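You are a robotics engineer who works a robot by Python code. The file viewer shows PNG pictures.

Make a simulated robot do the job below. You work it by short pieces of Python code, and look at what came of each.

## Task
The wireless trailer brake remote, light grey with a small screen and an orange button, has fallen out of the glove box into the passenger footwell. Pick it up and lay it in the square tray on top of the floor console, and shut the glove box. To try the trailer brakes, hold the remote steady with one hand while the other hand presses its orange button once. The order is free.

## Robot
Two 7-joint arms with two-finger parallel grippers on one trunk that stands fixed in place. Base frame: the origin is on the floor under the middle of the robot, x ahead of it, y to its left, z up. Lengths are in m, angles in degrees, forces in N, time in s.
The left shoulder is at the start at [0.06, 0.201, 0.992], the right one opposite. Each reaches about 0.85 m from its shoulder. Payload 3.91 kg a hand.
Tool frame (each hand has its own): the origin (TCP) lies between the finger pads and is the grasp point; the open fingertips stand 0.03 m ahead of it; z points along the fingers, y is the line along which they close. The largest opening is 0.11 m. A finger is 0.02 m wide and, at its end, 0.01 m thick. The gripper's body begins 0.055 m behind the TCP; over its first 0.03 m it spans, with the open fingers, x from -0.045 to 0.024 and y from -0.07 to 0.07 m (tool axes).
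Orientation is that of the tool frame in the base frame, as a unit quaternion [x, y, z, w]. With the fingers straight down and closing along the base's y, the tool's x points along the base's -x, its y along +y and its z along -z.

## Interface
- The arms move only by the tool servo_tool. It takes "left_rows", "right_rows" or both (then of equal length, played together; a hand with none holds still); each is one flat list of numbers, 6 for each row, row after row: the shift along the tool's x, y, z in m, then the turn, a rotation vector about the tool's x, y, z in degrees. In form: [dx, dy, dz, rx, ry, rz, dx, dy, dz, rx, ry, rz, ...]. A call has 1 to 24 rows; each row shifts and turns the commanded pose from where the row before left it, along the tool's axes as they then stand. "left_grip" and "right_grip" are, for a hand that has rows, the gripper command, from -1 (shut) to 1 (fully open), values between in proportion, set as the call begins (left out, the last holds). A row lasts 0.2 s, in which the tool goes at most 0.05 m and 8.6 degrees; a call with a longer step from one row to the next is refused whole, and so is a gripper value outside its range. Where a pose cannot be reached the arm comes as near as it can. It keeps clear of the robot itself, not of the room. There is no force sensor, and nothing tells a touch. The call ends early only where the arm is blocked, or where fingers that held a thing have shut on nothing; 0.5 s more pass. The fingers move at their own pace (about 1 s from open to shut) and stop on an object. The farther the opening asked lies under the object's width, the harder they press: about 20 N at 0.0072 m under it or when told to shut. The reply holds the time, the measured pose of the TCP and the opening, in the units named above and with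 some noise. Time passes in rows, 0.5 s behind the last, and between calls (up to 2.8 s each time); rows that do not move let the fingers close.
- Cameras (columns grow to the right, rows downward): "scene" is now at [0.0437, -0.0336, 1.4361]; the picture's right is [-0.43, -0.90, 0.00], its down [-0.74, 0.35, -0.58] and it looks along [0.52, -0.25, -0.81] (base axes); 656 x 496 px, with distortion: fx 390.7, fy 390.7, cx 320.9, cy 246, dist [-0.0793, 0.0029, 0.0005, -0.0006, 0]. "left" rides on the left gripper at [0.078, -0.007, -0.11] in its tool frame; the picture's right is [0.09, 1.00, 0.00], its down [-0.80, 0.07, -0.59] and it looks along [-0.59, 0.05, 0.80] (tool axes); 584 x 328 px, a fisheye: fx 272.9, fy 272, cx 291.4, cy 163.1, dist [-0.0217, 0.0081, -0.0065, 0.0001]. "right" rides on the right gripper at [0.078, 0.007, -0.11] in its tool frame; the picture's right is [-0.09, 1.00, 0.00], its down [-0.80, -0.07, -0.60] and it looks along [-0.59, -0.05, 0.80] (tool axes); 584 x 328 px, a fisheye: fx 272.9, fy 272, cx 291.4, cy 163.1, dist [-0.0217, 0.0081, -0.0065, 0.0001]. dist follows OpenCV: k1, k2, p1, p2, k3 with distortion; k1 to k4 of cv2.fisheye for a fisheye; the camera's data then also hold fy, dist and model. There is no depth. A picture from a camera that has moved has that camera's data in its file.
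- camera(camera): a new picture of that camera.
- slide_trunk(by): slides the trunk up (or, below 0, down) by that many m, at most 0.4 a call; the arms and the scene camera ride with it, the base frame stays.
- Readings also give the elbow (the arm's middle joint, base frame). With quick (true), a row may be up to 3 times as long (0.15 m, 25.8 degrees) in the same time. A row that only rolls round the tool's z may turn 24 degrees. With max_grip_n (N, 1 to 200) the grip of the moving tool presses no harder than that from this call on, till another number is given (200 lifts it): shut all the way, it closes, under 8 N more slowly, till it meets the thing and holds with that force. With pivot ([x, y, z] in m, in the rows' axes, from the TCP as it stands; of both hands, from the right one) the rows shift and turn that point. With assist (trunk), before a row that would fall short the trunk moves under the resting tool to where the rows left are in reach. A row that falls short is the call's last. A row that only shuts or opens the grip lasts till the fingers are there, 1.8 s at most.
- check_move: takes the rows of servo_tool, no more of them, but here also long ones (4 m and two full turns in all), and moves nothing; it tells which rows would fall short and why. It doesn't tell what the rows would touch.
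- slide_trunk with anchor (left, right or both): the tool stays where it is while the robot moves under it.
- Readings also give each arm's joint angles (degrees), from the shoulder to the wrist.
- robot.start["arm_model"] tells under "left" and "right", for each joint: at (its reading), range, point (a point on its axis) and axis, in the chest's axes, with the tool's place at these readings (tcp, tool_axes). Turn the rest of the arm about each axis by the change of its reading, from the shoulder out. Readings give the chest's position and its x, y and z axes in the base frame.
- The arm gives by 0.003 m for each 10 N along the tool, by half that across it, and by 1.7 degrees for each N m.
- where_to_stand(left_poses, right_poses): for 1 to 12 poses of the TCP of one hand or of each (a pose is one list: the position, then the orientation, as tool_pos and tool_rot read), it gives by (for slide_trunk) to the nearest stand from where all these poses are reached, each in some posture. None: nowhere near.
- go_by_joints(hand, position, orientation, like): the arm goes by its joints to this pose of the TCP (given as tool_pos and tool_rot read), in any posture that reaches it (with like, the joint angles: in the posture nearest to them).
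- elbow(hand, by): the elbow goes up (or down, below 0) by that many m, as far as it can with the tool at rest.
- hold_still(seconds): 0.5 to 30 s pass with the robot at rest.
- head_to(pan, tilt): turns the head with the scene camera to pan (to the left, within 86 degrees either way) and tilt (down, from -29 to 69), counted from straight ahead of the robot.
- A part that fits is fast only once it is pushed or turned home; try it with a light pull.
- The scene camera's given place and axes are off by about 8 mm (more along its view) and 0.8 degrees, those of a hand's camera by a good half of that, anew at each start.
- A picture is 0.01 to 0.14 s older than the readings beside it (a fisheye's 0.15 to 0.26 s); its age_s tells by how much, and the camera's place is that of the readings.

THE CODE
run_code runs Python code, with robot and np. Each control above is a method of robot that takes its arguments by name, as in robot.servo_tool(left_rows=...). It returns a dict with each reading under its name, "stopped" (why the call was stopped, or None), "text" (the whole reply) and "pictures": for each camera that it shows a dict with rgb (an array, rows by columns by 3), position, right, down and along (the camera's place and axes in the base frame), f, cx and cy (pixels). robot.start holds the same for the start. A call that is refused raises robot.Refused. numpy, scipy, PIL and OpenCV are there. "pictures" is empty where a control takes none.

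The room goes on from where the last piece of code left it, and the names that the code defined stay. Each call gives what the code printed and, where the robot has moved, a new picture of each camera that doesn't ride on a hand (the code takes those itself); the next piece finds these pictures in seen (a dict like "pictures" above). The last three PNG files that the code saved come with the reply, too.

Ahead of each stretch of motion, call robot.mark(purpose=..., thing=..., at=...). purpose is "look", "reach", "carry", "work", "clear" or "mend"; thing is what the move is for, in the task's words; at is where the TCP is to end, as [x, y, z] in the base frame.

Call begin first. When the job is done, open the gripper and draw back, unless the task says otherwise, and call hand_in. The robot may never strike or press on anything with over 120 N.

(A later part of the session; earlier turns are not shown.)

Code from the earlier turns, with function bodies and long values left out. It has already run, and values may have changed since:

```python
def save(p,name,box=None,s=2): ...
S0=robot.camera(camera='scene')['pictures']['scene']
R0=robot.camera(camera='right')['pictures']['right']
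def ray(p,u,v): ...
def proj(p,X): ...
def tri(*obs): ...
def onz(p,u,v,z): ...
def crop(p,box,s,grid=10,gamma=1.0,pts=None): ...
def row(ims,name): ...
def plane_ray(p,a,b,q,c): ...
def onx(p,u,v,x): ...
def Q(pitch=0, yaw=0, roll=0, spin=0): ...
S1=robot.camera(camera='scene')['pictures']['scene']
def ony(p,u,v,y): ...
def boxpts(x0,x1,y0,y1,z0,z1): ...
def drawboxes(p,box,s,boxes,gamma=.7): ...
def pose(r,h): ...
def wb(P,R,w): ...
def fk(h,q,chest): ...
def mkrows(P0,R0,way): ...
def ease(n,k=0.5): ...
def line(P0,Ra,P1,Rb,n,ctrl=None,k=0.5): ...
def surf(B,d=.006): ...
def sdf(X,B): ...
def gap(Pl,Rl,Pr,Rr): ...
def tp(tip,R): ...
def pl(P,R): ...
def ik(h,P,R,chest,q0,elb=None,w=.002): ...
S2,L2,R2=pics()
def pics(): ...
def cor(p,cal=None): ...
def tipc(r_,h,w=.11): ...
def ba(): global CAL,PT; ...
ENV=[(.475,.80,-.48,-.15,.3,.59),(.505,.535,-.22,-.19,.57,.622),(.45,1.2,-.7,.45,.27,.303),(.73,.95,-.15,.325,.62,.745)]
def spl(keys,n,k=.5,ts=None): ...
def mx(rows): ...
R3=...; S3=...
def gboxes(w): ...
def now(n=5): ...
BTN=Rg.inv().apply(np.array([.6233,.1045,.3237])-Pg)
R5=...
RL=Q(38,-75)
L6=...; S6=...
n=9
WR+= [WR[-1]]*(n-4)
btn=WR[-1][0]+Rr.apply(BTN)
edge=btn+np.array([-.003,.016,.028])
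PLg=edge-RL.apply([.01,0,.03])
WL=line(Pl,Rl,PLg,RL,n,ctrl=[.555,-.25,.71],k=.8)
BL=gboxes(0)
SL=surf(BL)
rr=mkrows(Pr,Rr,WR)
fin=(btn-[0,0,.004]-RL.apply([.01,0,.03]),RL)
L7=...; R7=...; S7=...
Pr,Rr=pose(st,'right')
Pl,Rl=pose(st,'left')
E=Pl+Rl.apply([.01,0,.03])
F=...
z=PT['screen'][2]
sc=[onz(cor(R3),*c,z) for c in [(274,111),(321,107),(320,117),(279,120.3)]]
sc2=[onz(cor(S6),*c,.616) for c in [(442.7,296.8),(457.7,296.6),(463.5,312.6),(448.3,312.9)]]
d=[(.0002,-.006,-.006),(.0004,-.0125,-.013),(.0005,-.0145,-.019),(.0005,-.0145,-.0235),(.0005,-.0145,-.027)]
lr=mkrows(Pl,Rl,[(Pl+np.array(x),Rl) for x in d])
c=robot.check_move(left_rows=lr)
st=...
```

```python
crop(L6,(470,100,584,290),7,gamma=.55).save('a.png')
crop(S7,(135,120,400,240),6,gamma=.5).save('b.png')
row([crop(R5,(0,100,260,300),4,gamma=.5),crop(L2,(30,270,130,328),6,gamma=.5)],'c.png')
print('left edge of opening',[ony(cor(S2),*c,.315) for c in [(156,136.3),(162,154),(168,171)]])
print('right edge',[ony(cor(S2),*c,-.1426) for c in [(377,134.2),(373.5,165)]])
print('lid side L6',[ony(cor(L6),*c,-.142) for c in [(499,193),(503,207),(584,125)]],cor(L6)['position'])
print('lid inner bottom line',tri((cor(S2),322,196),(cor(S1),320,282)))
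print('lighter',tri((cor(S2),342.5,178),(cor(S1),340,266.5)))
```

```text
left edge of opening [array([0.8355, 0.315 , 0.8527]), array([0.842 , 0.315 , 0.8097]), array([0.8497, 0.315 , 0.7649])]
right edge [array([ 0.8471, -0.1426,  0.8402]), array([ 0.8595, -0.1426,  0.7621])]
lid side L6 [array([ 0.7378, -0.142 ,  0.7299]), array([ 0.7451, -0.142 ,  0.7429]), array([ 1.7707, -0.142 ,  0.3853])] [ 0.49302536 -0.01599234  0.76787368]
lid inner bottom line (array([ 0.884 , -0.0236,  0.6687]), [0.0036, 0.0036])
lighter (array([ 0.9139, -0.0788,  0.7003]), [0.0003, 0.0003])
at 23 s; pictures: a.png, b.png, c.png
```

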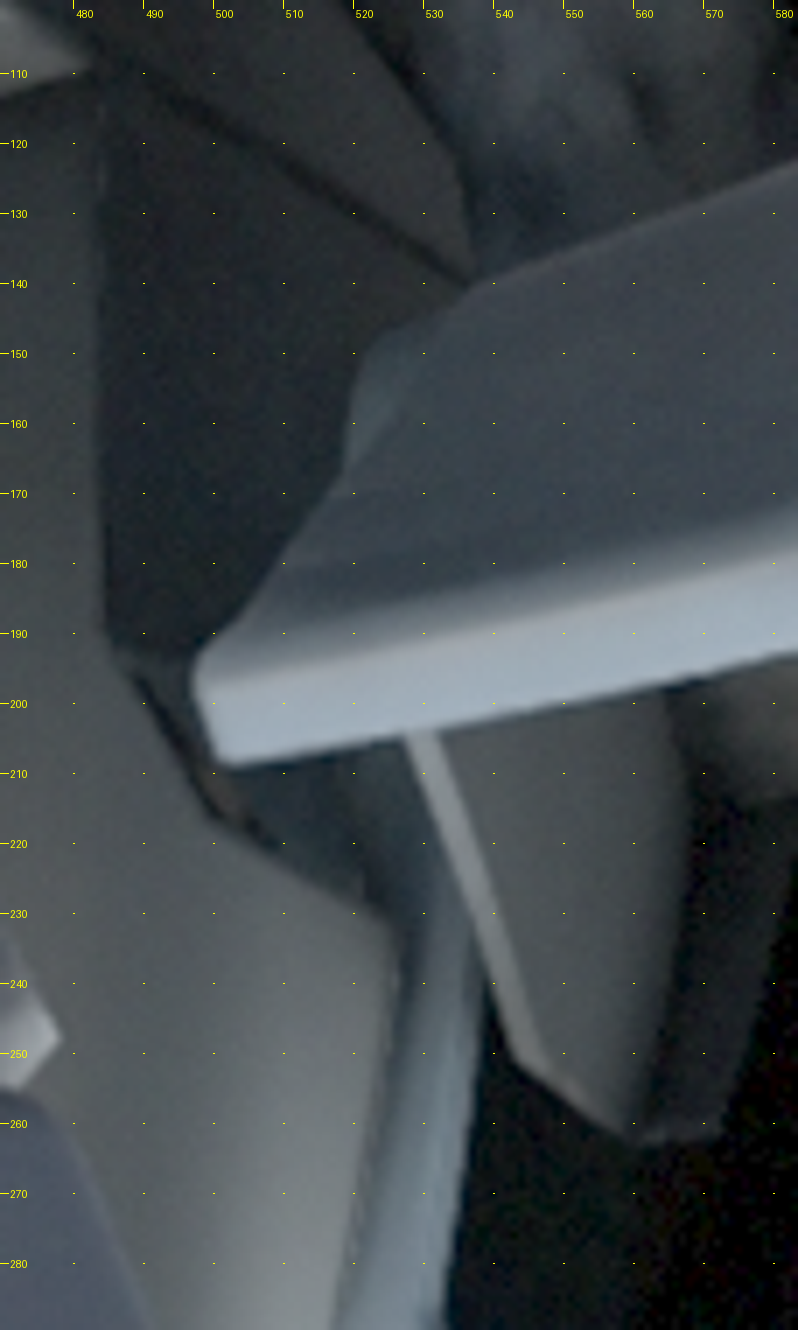

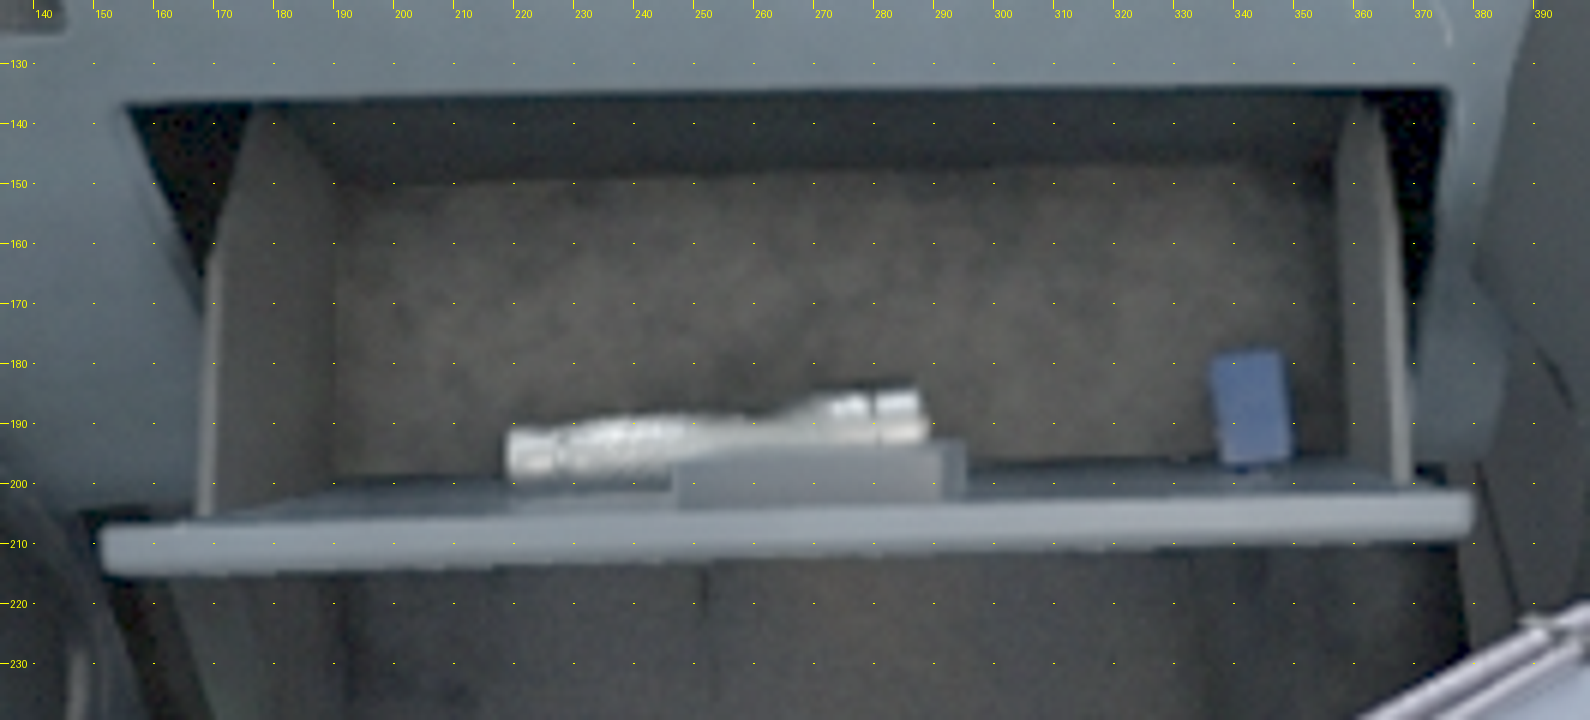

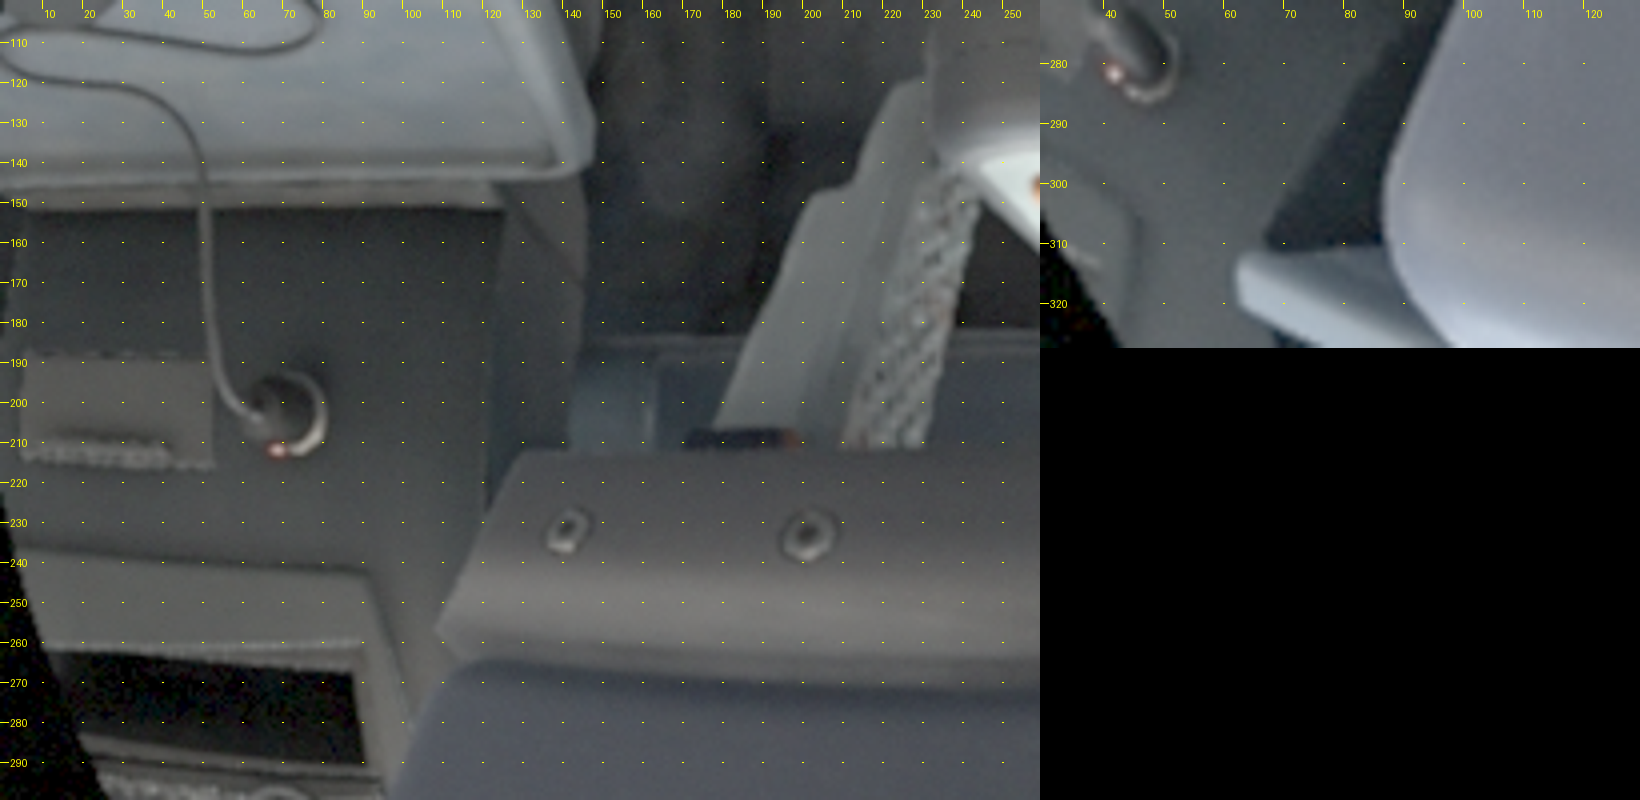

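```python
prof=[ony(cor(L6),*c,-.142) for c in [(501,208),(497.5,197),(500,190),(510,178),(518,167),(524,157),(530,146)]];print(np.array(prof))
Pl,Rl=pose(st,'left');Pr,Rr=pose(st,'right')
d=[(0,.002,.010),(-.003,.014,.028),(-.007,.038,.05)]
robot.mark(purpose="clear",thing="orange button of the trailer brake remote",at=[float(x) for x in Pl+d[-1]])
st=robot.servo_tool(left_rows=mkrows(Pl,Rl,[(Pl+np.array(x),Rl) for x in d]));print(st['text'])
S9,L9,R9=pics()
crop(L9,(180,0,420,170),5,gamma=.8).save('b.png')
Pl,Rl=pose(st,'left');Pr,Rr=pose(st,'right')
n=16
RG=Q(97,0)
WL=spl([(Pl,Rl),([.575,-.18,.735],Q(55,-50)),([.62,-.075,.725],Q(80,-18)),(tp([.715,-.03,.69],RG),RG)],n,k=.6)
WR=[(Pr,Rr)]*4+spl([(Pr,Rr),(Pr+[0,-.008,.035],Rr),([.535,-.355,.68],Q(43,75)),([.47,-.35,.71],Q(38,50))],n-4,k=.7,ts=[0,.25,.6,1])
BR=gboxes(.09);SR=surf(BR);REMB=[(.537,.603,-.357,-.24,.574,.601)]
for a,b in zip(WL,WR): print(a[0].round(3),round(float(gap(*a,*b)),3),round(float(sdf(a[1].apply(SL)+a[0],ENV)),3),b[0].round(3),round(float(sdf(b[1].apply(SR)+b[0],ENV[1:]+REMB)),3),(b[0]+b[1].apply([0,0,-.205])).round(3))
rr=mkrows(Pr,Rr,WR);lr=mkrows(Pl,Rl,WL);print(mx(rr),mx(lr));c=robot.check_move(right_rows=rr,left_rows=lr);print(c['text'])
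```

```text
[[ 0.7403 -0.142   0.744 ]
 [ 0.7338 -0.142   0.7339]
 [ 0.7406 -0.142   0.7268]
 [ 0.769  -0.142   0.7121]
 [ 0.7975 -0.142   0.6965]
 [ 0.8243 -0.142   0.6804]
 [ 0.8576 -0.142   0.6598]]
t: 24.3
left_tool_pos: [0.5579, -0.2879, 0.675]
left_tool_rot: [0.575, 0.75, -0.198, 0.259]
left_gripper_width: 0.0
left_joint angles: [-32.2, 70.8, 23.1, 42.9, -18.2, 50.5, -30.6]
left_elbow: [0.3307, 0.0808, 0.865]
right_tool_pos: [0.5692, -0.3416, 0.6073]
right_tool_rot: [0.653, -0.651, -0.274, -0.272]
right_gripper_width: 0.0621
right_joint angles: [50.7, 66.2, 72.1, 52.0, -35.3, 92.2, -91.5]
right_elbow: [0.2563, -0.4735, 0.7495]
left joints allow a turn about the tool's z of: [150.0, -220.0]
trunk travel left (down, up): [-0.146, 0.444]
chest position: [0.0017, -0.0002, 0.7031]
chest axes: [[1.0, -0.0001, -0.0023], [0.0001, 1.0, 0.0017], [0.0023, -0.0017, 1.0]]
head pan, tilt: [-2.1, 39.0]
[ 0.56  -0.277  0.682] 0.046 0.063 [ 0.569 -0.342  0.607] 0.011 [ 0.57  -0.488  0.751]
[ 0.562 -0.261  0.692] 0.059 0.073 [ 0.569 -0.342  0.607] 0.011 [ 0.57  -0.488  0.751]
[ 0.565 -0.242  0.704] 0.079 0.071 [ 0.569 -0.342  0.607] 0.011 [ 0.57  -0.488  0.751]
[ 0.568 -0.22   0.717] 0.103 0.077 [ 0.569 -0.342  0.607] 0.011 [ 0.57  -0.488  0.751]
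[ 0.572 -0.196  0.728] 0.129 0.089 [ 0.57  -0.343  0.613] 0.012 [ 0.571 -0.489  0.757]
[ 0.576 -0.173  0.737] 0.155 0.102 [ 0.571 -0.345  0.622] 0.011 [ 0.572 -0.491  0.766]
[ 0.581 -0.15   0.742] 0.179 0.113 [ 0.571 -0.348  0.634] 0.012 [ 0.573 -0.494  0.777]
[ 0.588 -0.128  0.743] 0.194 0.111 [ 0.568 -0.35   0.646] 0.02 [ 0.567 -0.496  0.79 ]
[ 0.596 -0.109  0.74 ] 0.21 0.102 [ 0.56  -0.353  0.659] 0.03 [ 0.551 -0.497  0.804]
[ 0.606 -0.091  0.734] 0.209 0.091 [ 0.548 -0.354  0.671] 0.041 [ 0.525 -0.495  0.818]
[ 0.619 -0.076  0.726] 0.212 0.078 [ 0.533 -0.355  0.681] 0.051 [ 0.496 -0.489  0.831]
[ 0.634 -0.063  0.716] 0.217 0.063 [ 0.517 -0.354  0.69 ] 0.06 [ 0.466 -0.481  0.843]
[ 0.65  -0.052  0.707] 0.22 0.049 [ 0.501 -0.353  0.697] 0.067 [ 0.439 -0.47   0.853]
[ 0.664 -0.042  0.699] 0.228 0.035 [ 0.488 -0.352  0.703] 0.073 [ 0.416 -0.46   0.862]
[ 0.676 -0.035  0.691] 0.232 0.022 [ 0.477 -0.351  0.707] 0.079 [ 0.399 -0.452  0.868]
[ 0.685 -0.03   0.686] 0.227 0.014 [ 0.47 -0.35  0.71] 0.084 [ 0.389 -0.447  0.872]
(np.float64(0.018), np.float64(6.7)) (np.float64(0.026), np.float64(7.8))
every row is in reach
at 24 s; pictures: scene, b.png
```

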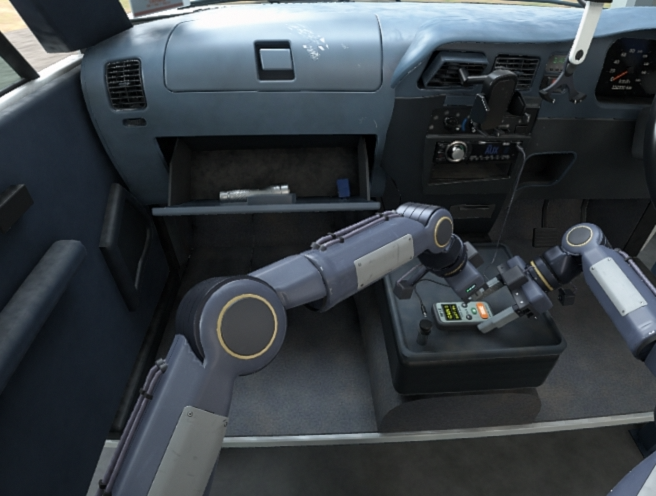

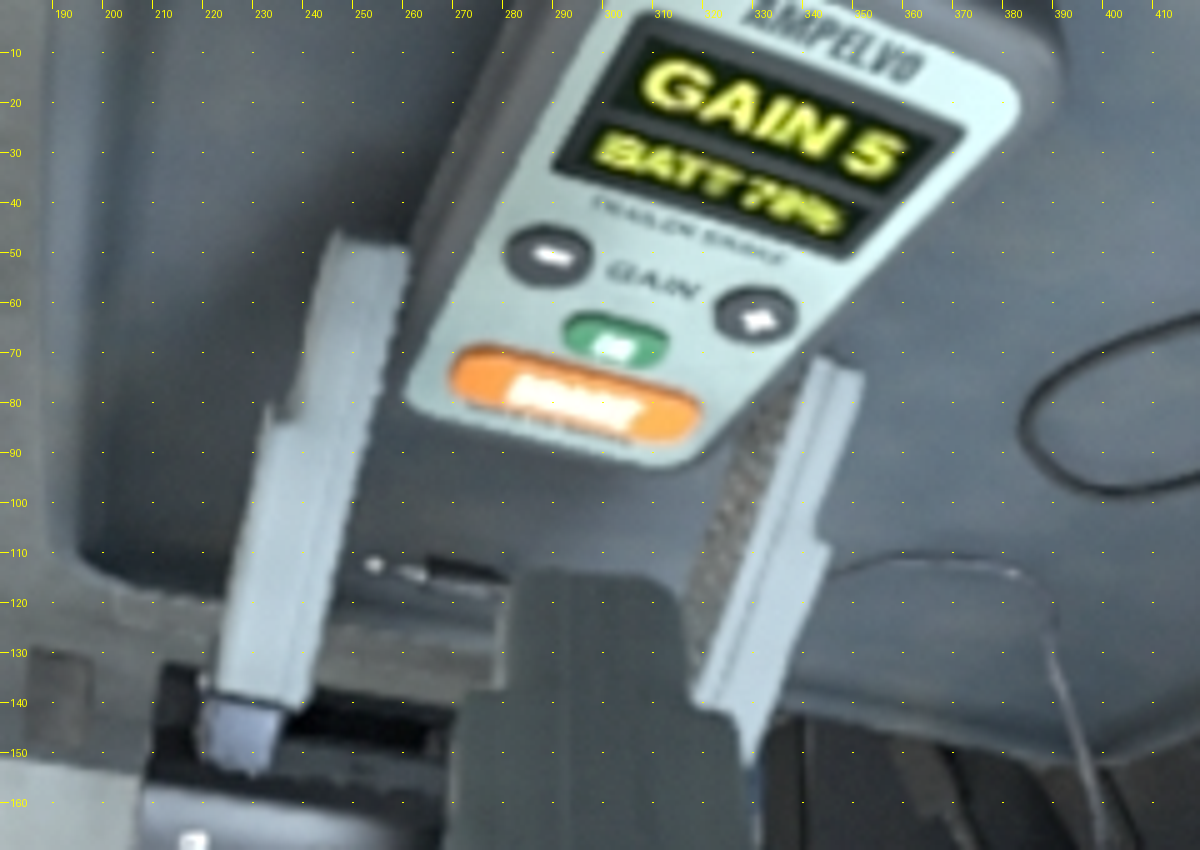

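```python
n=16
WR=[(Pr,Rr)]*5+spl([(Pr,Rr),(Pr+[0,0,.034],Rr),([.535,-.33,.67],Q(43,70)),([.47,-.33,.70],Q(38,48))],n-5,k=.7,ts=[0,.27,.62,1])
for a,b in zip(WL,WR): print(b[0].round(3),round(float(sdf(b[1].apply(SR)+b[0],ENV[1:]+REMB)),3),(b[0]+b[1].apply([0,0,-.205])).round(3))
rr=mkrows(Pr,Rr,WR);print(mx(rr),mx(lr));c=robot.check_move(right_rows=rr,left_rows=lr);print(c['text'])
if 'every row' in c['text'] and mx(rr)[1]<8.5 and min(sdf(b[1].apply(SR)+b[0],ENV[1:]+REMB) for b in WR)>.007:
    robot.mark(purpose="reach",thing="glove box (the right hand lets go of the remote in the tray and draws back)",at=[float(x) for x in WL[-1][0]])
    st=robot.servo_tool(right_rows=rr,left_rows=lr,right_grip=0.7);print(st['text'],WL[-1][0])
    S10,L10,R10=pics()
    crop(L10,(0,0,584,328),2,grid=50,gamma=.6).save('b.png')
    crop(R10,(0,0,584,328),2,grid=50,gamma=.6).save('c.png')
```

```text
[ 0.569 -0.342  0.607] 0.011 [ 0.57  -0.488  0.751]
[ 0.569 -0.342  0.607] 0.011 [ 0.57  -0.488  0.751]
[ 0.569 -0.342  0.607] 0.011 [ 0.57  -0.488  0.751]
[ 0.569 -0.342  0.607] 0.011 [ 0.57  -0.488  0.751]
[ 0.569 -0.342  0.607] 0.011 [ 0.57  -0.488  0.751]
[ 0.57  -0.342  0.613] 0.012 [ 0.571 -0.488  0.757]
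[ 0.571 -0.343  0.623] 0.011 [ 0.573 -0.489  0.766]
[ 0.571 -0.342  0.635] 0.013 [ 0.574 -0.489  0.778]
[ 0.567 -0.34   0.646] 0.019 [ 0.564 -0.486  0.79 ]
[ 0.557 -0.336  0.657] 0.027 [ 0.539 -0.479  0.802]
[ 0.543 -0.332  0.666] 0.036 [ 0.504 -0.468  0.814]
[ 0.526 -0.329  0.675] 0.045 [ 0.47  -0.455  0.826]
[ 0.508 -0.328  0.683] 0.053 [ 0.44  -0.444  0.838]
[ 0.491 -0.329  0.691] 0.06 [ 0.416 -0.435  0.849]
[ 0.478 -0.329  0.696] 0.066 [ 0.397 -0.428  0.857]
[ 0.47 -0.33  0.7 ] 0.072 [ 0.386 -0.424  0.862]
(np.float64(0.02), np.float64(8.4)) (np.float64(0.026), np.float64(7.8))
every row is in reach
t: 27.9
left_tool_pos: [0.686, -0.0292, 0.6877]
left_tool_rot: [0.002, 0.661, 0.001, 0.751]
left_gripper_width: 0.0
left_joint angles: [-56.8, 78.2, -51.2, 84.5, 43.7, -47.0, 1.5]
left_elbow: [0.2424, -0.0339, 0.8625]
right_tool_pos: [0.4696, -0.3281, 0.6967]
right_tool_rot: [-0.386, 0.864, 0.127, 0.297]
right_gripper_width: 0.0939
right_joint angles: [84.0, 32.6, 83.5, 99.4, -25.3, 53.4, -50.3]
right_elbow: [0.0772, -0.4699, 0.9087]
left joints allow a turn about the tool's z of: [250.0, -280.0]
right joints allow a turn about the tool's z of: [250.0, -150.0]
trunk travel left (down, up): [-0.146, 0.444]
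chest position: [0.0018, -0.0015, 0.7019]
chest axes: [[1.0, 0.0001, -0.0018], [0.0, 1.0, 0.0017], [0.0018, -0.0017, 1.0]]
head pan, tilt: [-2.1, 39.0] [ 0.68522362 -0.03        0.68634392]
at 28 s; pictures: scene, b.png, c.png
```

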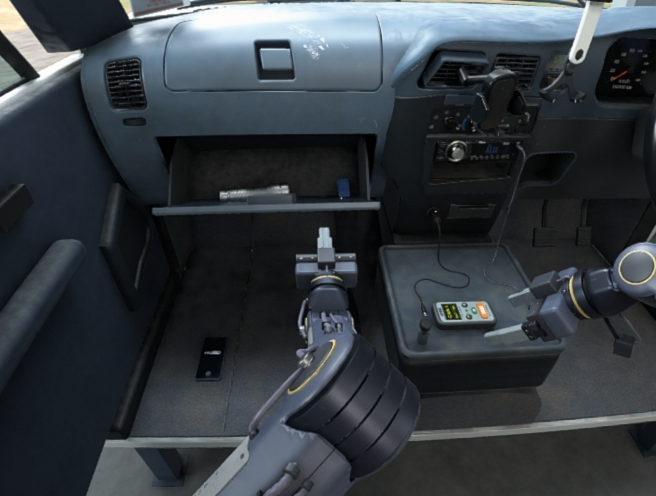

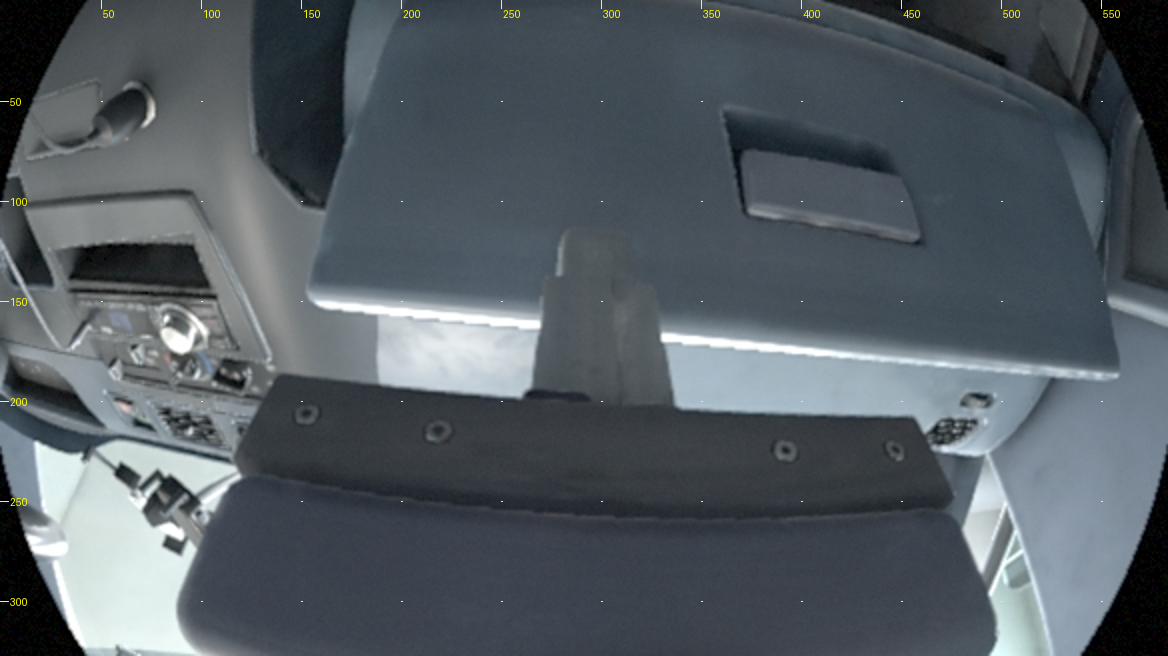

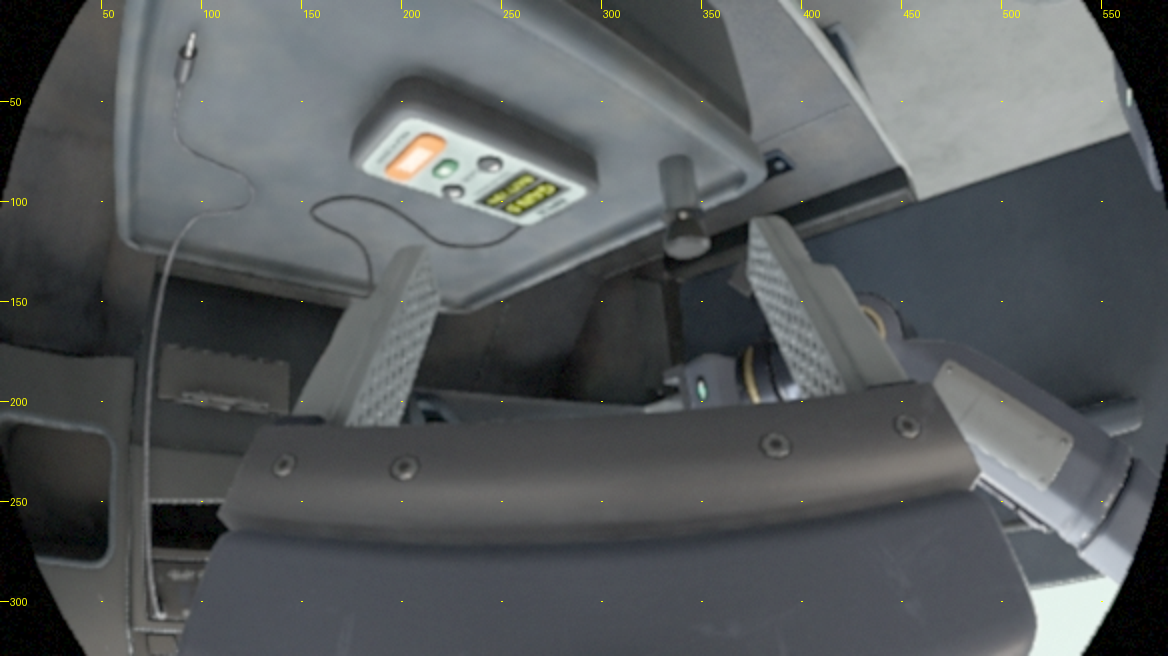

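```python
print('R corner',tri((cor(L10),153,149),(cor(L6),497.5,197),(cor(S2),380,208)))
print('L corner',tri((cor(L10),559.5,188),(cor(S2),152,214),(cor(R0),513,189.5)))
print(np.array([ony(cor(L10),*c,-.142) for c in [(153,149),(154,135),(160,110),(172,68),(183,32),(195,0)]]))
print(np.array([ony(cor(L10),*c,.318) for c in [(559.5,188),(555,160),(549,125),(533,80),(520,55)]]))
print('hinge R5',[ony(cor(R5),*c,-.142) for c in [(163,207),(163,187),(163,184)]])
print('open TR',tri((cor(S2),377,134.2),(cor(S1),367.3,242.6),(cor(S0),221.8,131.7)))
print('open TL',tri((cor(S2),156,136.3),(cor(S0),22,192),(cor(R0),515,262.5)))
print('dash switch',tri((cor(S2),134.5,121),(cor(L10),487.5,199.5),(cor(R0),531.5,270.5)))
print('upper lid latch',tri((cor(S2),295,79),(cor(S1),301.5,206)))
crop(L10,(130,0,330,200),6,gamma=.8).save('a.png')
crop(L10,(430,20,584,240),6,gamma=.8).save('b.png')
```

```text
R corner (array([ 0.7306, -0.139 ,  0.7334]), [0.0027, 0.0015, 0.0019])
L corner (array([0.7235, 0.3158, 0.7376]), [0.0022, 0.0034, 0.0024])
[[ 0.7396 -0.142   0.7406]
 [ 0.7474 -0.142   0.7318]
 [ 0.7676 -0.142   0.72  ]
 [ 0.8058 -0.142   0.6974]
 [ 0.8418 -0.142   0.6728]
 [ 0.8827 -0.142   0.6464]]
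[[0.7254 0.318  0.7408]
 [0.7585 0.318  0.7227]
 [0.7994 0.318  0.6959]
 [0.8654 0.318  0.6625]
 [0.9123 0.318  0.6428]]
hinge R5 [array([ 0.8826, -0.142 ,  0.6703]), array([ 0.9024, -0.142 ,  0.6352]), array([ 0.9043, -0.142 ,  0.6297])]
open TR (array([ 0.8436, -0.1416,  0.8415]), [0.0004, 0.0013, 0.0011])
open TL (array([0.8376, 0.315 , 0.8524]), [0.0009, 0.0006, 0.0007])
dash switch (array([0.8323, 0.3466, 0.89  ]), [0.0026, 0.0025, 0.0002])
upper lid latch (array([0.8451, 0.023 , 0.9559]), [0.0009, 0.0009])
at 28 s; pictures: a.png, b.png
```

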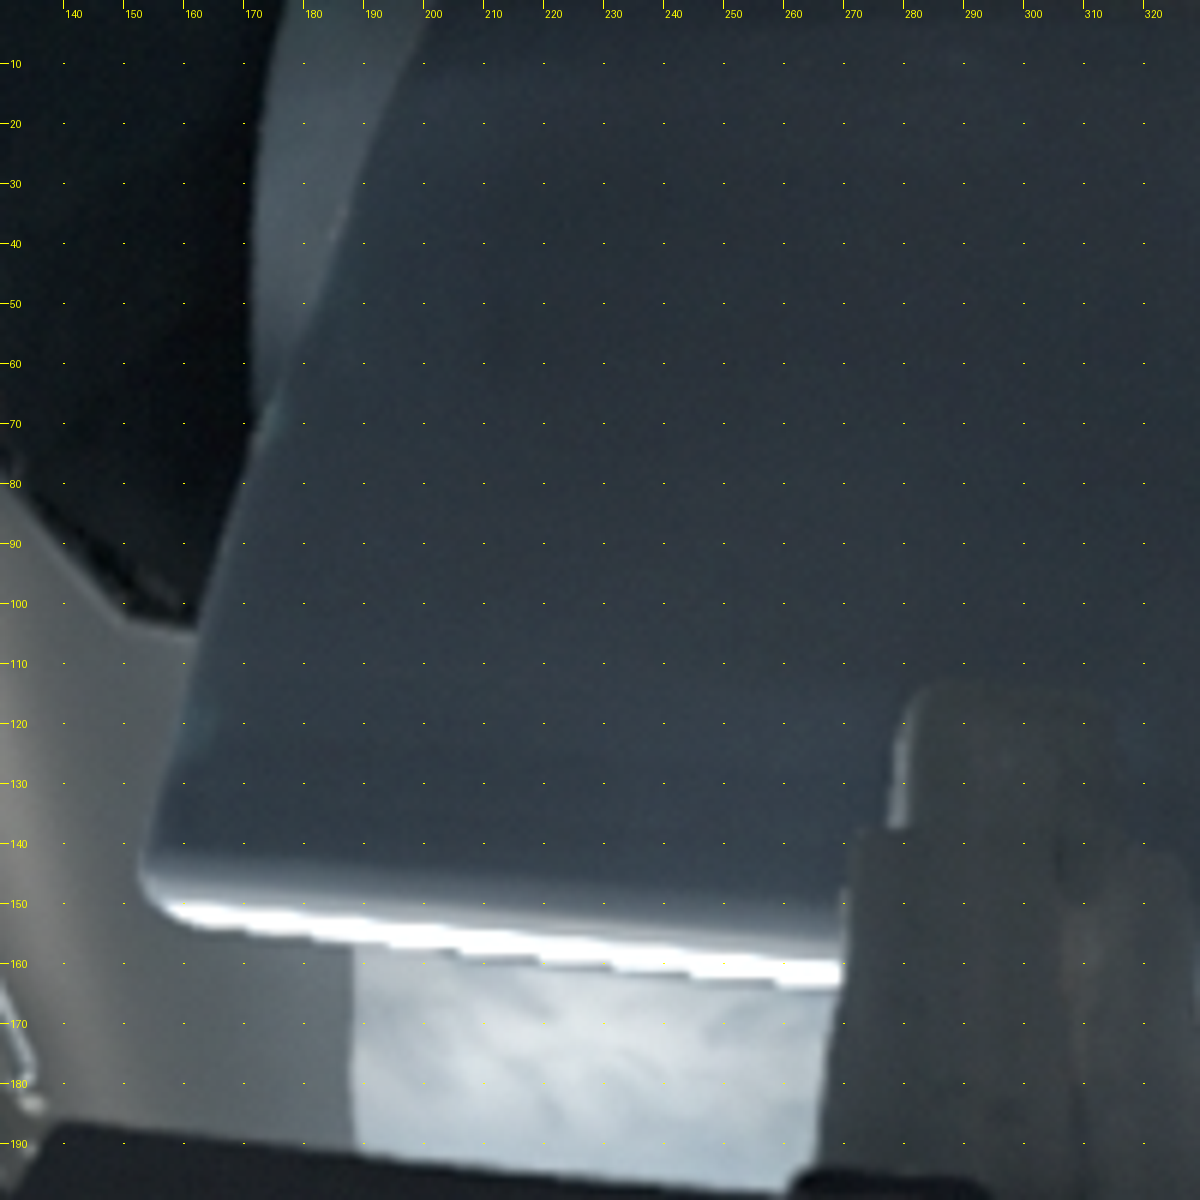

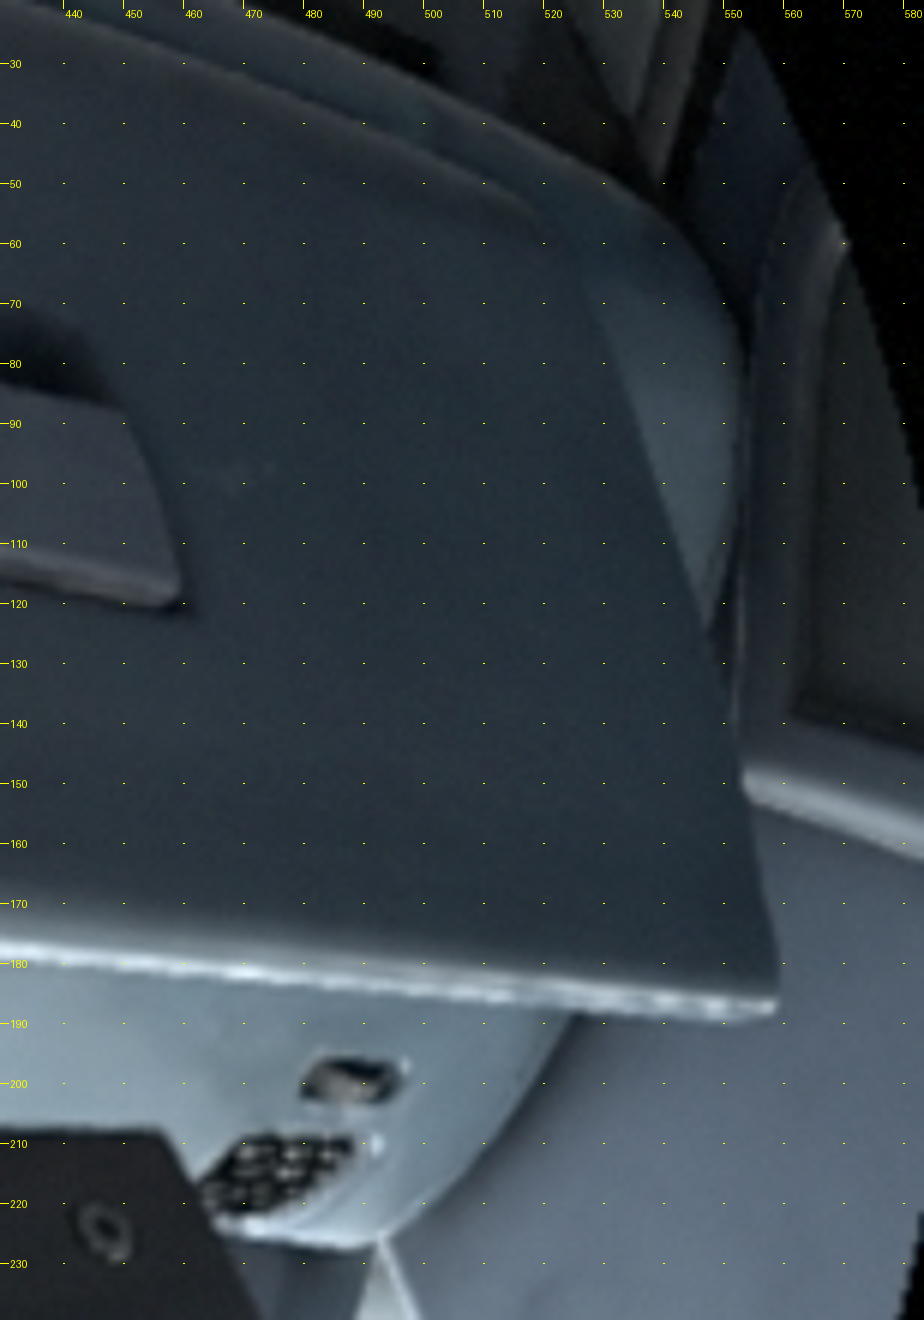

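```python
Pl,Rl=pose(st,'left')
H=np.array([.915,.655]);rad=.1627
def arc(a): return np.array([H[0]+rad*np.cos(np.radians(a)),-.03,H[1]+rad*np.sin(np.radians(a))])
e0=Pl+Rl.apply([-.01,0,.03]);print(e0)
E=[np.array([.728,-.03,.700]),np.array([.744,-.03,.701]),np.array([.757,-.03,.706])]+[arc(a) for a in (158.5,154.5,149.5,144,138.5,133,127.5,122.5,118.5,115.5,113.5,112.3)]
way=[(e-RG.apply([-.01,0,.03]),RG) for e in E]
lr=mkrows(Pl,Rl,way);c=robot.check_move(left_rows=lr);print(mx(lr),c['text'],E[-1])
if 'every row' in c['text']:
    robot.mark(purpose="work",thing="glove box",at=[float(x) for x in way[-1][0]])
    st=robot.servo_tool(left_rows=lr);print(st['text'],way[-1][0])
    S11,L11,R11=pics()
    crop(S11,(135,100,400,240),6,gamma=.6).save('a.png')
    crop(L11,(0,0,584,328),2,grid=50,gamma=.8).save('b.png')
```

```text
[ 0.71448754 -0.02929183  0.70142776]
(np.float64(0.016), np.float64(0.4)) every row is in reach [ 0.85326248 -0.03        0.80553162]
t: 31.2
left_tool_pos: [0.8235, -0.0292, 0.7904]
left_tool_rot: [-0.001, 0.665, -0.001, 0.747]
left_gripper_width: 0.0
left_joint angles: [-39.6, 80.4, -56.3, 41.7, 65.2, -20.4, -27.3]
left_elbow: [0.3167, 0.0244, 0.8277]
right_tool_pos: [0.469, -0.3276, 0.696]
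right_tool_rot: [-0.386, 0.864, 0.128, 0.297]
right_gripper_width: 0.0939
right_joint angles: [84.0, 32.6, 83.4, 99.5, -25.3, 53.2, -50.3]
right_elbow: [0.0772, -0.4699, 0.9087]
left joints allow a turn about the tool's z of: [150.0, -300.0]
trunk travel left (down, up): [-0.146, 0.444]
chest position: [0.0007, -0.0006, 0.7029]
chest axes: [[1.0, 0.0003, -0.0013], [-0.0003, 1.0, 0.0014], [0.0013, -0.0014, 1.0]]
head pan, tilt: [-2.1, 39.0] [ 0.82470479 -0.03        0.79195008]
at 31 s; pictures: scene, a.png, b.png
```

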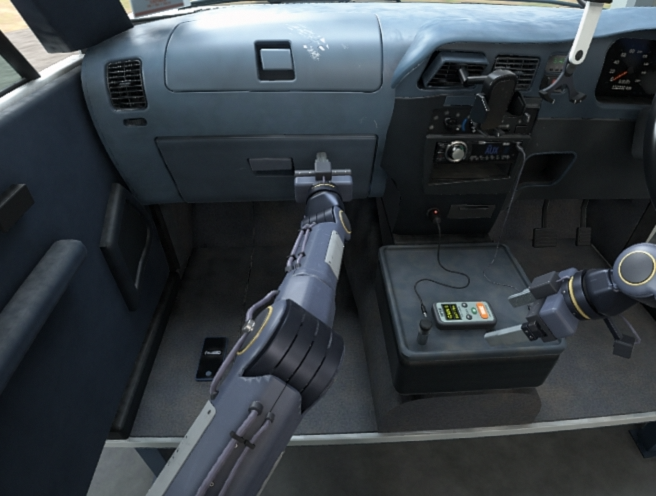

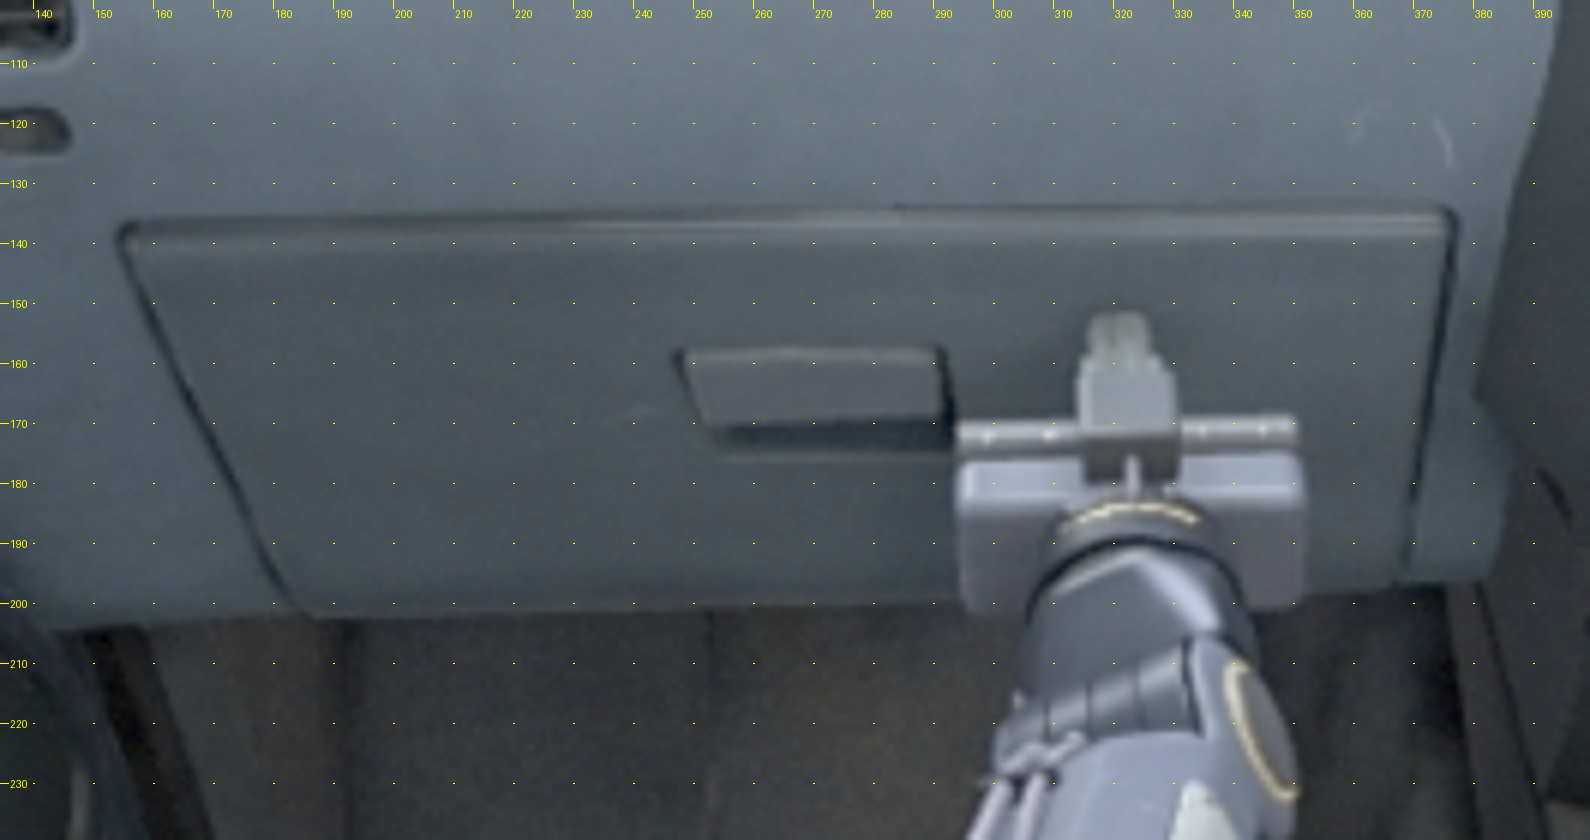

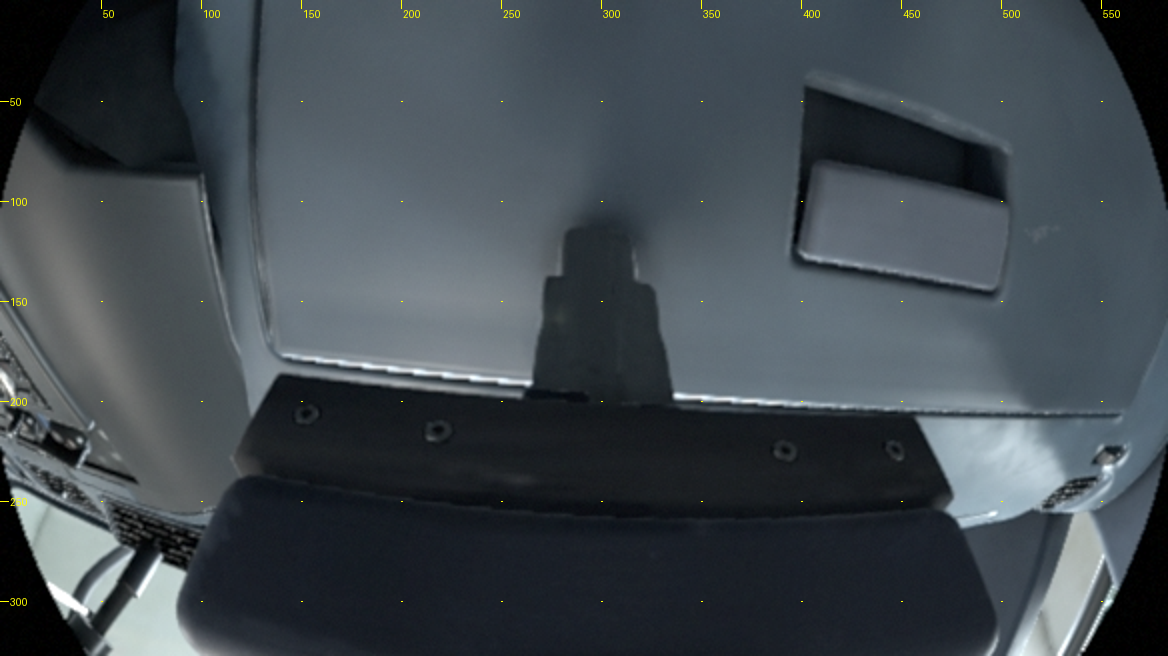

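```python
Pl,Rl=pose(st,'left')
d=[(.003,0,.0007),(.006,0,.0014)]
st=robot.servo_tool(left_rows=mkrows(Pl,Rl,[(Pl+np.array(x),Rl) for x in d]));print(st['text'])
S12,L12,R12=pics()
row([crop(S11,(145,125,205,185),10,gamma=.6),crop(S12,(145,125,205,185),10,gamma=.6)],'a.png')
row([crop(L11,(100,120,200,200),7,gamma=.8),crop(L12,(100,120,200,200),7,gamma=.8)],'b.png')
```

```text
t: 31.9
left_tool_pos: [0.8236, -0.0294, 0.7903]
left_tool_rot: [-0.004, 0.663, 0.0, 0.748]
left_gripper_width: 0.0
left_joint angles: [-39.3, 80.7, -56.2, 40.9, 66.8, -20.6, -28.9]
left_elbow: [0.3179, 0.0234, 0.8244]
right_tool_pos: [0.4687, -0.3277, 0.6964]
right_tool_rot: [-0.386, 0.864, 0.128, 0.297]
right_gripper_width: 0.0939
right_joint angles: [83.7, 32.7, 83.2, 99.3, -25.4, 53.3, -50.2]
right_elbow: [0.0801, -0.4683, 0.908]
left joints allow a turn about the tool's z of: [140.0, -300.0]
trunk travel left (down, up): [-0.146, 0.444]
chest position: [-0.0018, -0.002, 0.7034]
chest axes: [[1.0, 0.0004, 0.0001], [-0.0004, 1.0, 0.001], [-0.0001, -0.001, 1.0]]
head pan, tilt: [-2.1, 39.0]
at 32 s; pictures: scene, a.png, b.png
```

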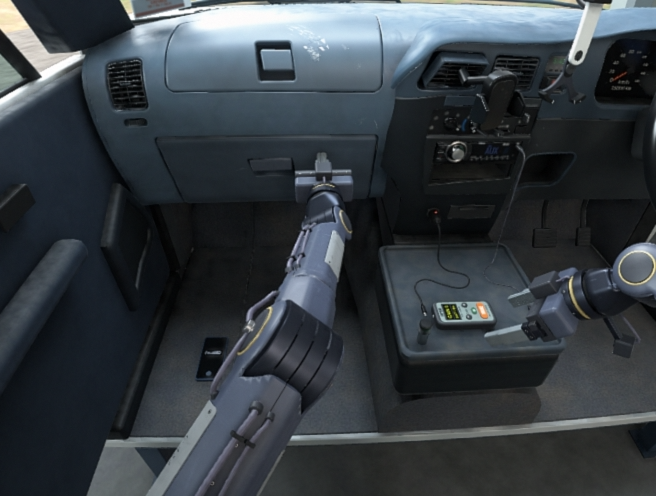

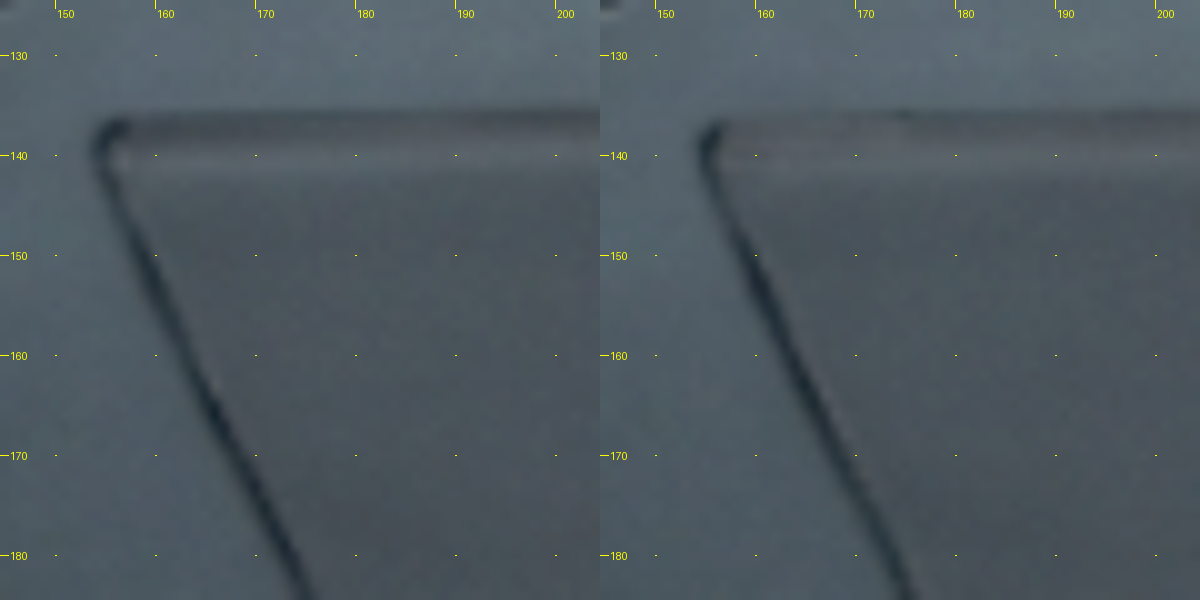

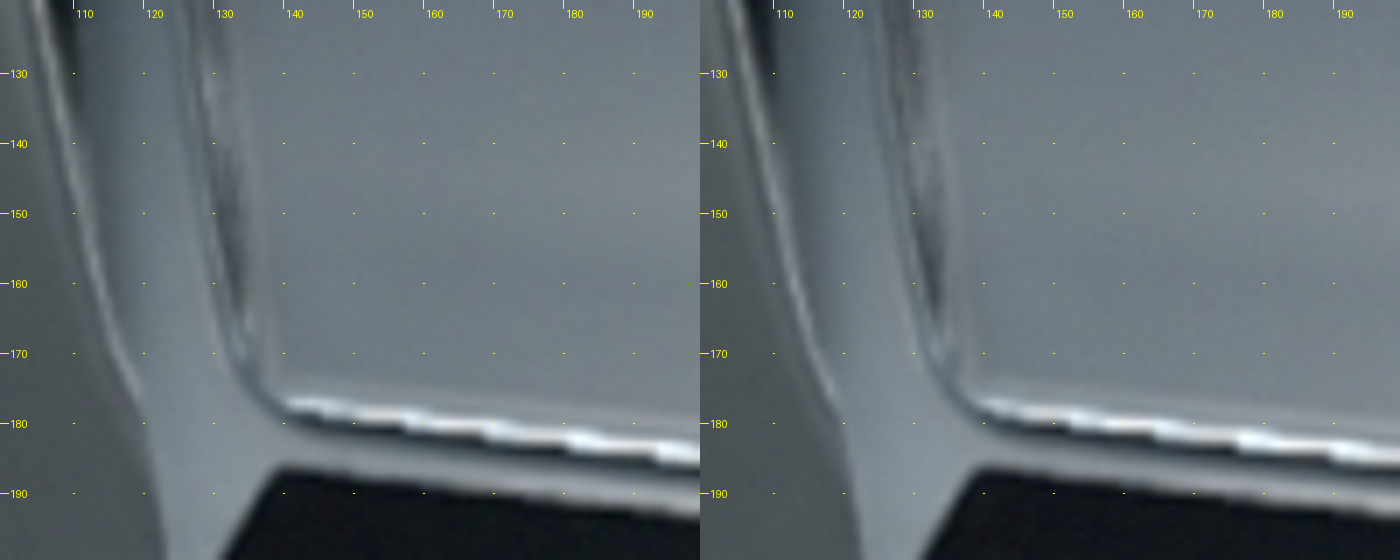

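```python
Pl,Rl=pose(st,'left')
end=Pl+[-.16,.04,-.01]
robot.mark(purpose="clear",thing="glove box",at=[float(x) for x in end])
d=[(-.008,0,-.001),(-.022,0,-.003)]
st=robot.servo_tool(left_rows=mkrows(Pl,Rl,[(Pl+np.array(x),Rl) for x in d]))
S13=pics()[0]
g=lambda p:np.asarray(p['rgb'],float)[132:150,180:280].mean((1,2))
print(g(S12).round(0),g(S13).round(0))
if np.abs(g(S12)/g(S12).mean()-g(S13)/g(S13).mean()).max()<.3:
    Pl,Rl=pose(st,'left')
    st=robot.servo_tool(left_rows=mkrows(Pl,Rl,line(Pl,Rl,end,Rl,6,k=.6)),left_grip=1);print(st['text'])
S14,L14,R14=pics()
row([crop(S12,(145,125,205,185),10,gamma=.6),crop(S14,(145,125,205,185),10,gamma=.6)],'a.png')
crop(L14,(0,0,584,328),2,grid=50,gamma=.8).save('b.png')
row([crop(S3,(370,230,580,400),4,gamma=.7),crop(S14,(370,230,580,400),4,gamma=.7)],'c.png')
```

```text
[59. 58. 55. 48. 46. 54. 52. 53. 53. 49. 46. 43. 43. 42. 42. 42. 42. 42.] [59. 57. 53. 49. 46. 56. 52. 55. 53. 49. 45. 44. 43. 42. 42. 42. 42. 43.]
t: 34.6
left_tool_pos: [0.6611, 0.0109, 0.7786]
left_tool_rot: [-0.003, 0.665, 0.002, 0.747]
left_gripper_width: 0.1095
left_joint angles: [-61.2, 62.2, -54.3, 94.1, 34.7, -42.7, 0.4]
left_elbow: [0.2033, 0.0083, 0.9387]
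right_tool_pos: [0.4695, -0.3278, 0.6956]
right_tool_rot: [-0.386, 0.864, 0.129, 0.297]
right_gripper_width: 0.0939
right_joint angles: [84.0, 32.5, 83.5, 99.3, -25.2, 53.5, -50.2]
right_elbow: [0.0794, -0.4683, 0.9049]
left joints allow a turn about the tool's z of: [290.0, -310.0]
trunk travel left (down, up): [-0.146, 0.444]
chest position: [0.0013, -0.0003, 0.7021]
chest axes: [[1.0, 0.0, -0.0017], [0.0, 1.0, 0.0015], [0.0017, -0.0015, 1.0]]
head pan, tilt: [-2.1, 39.0]
at 35 s; pictures: scene, a.png, b.png, c.png
```

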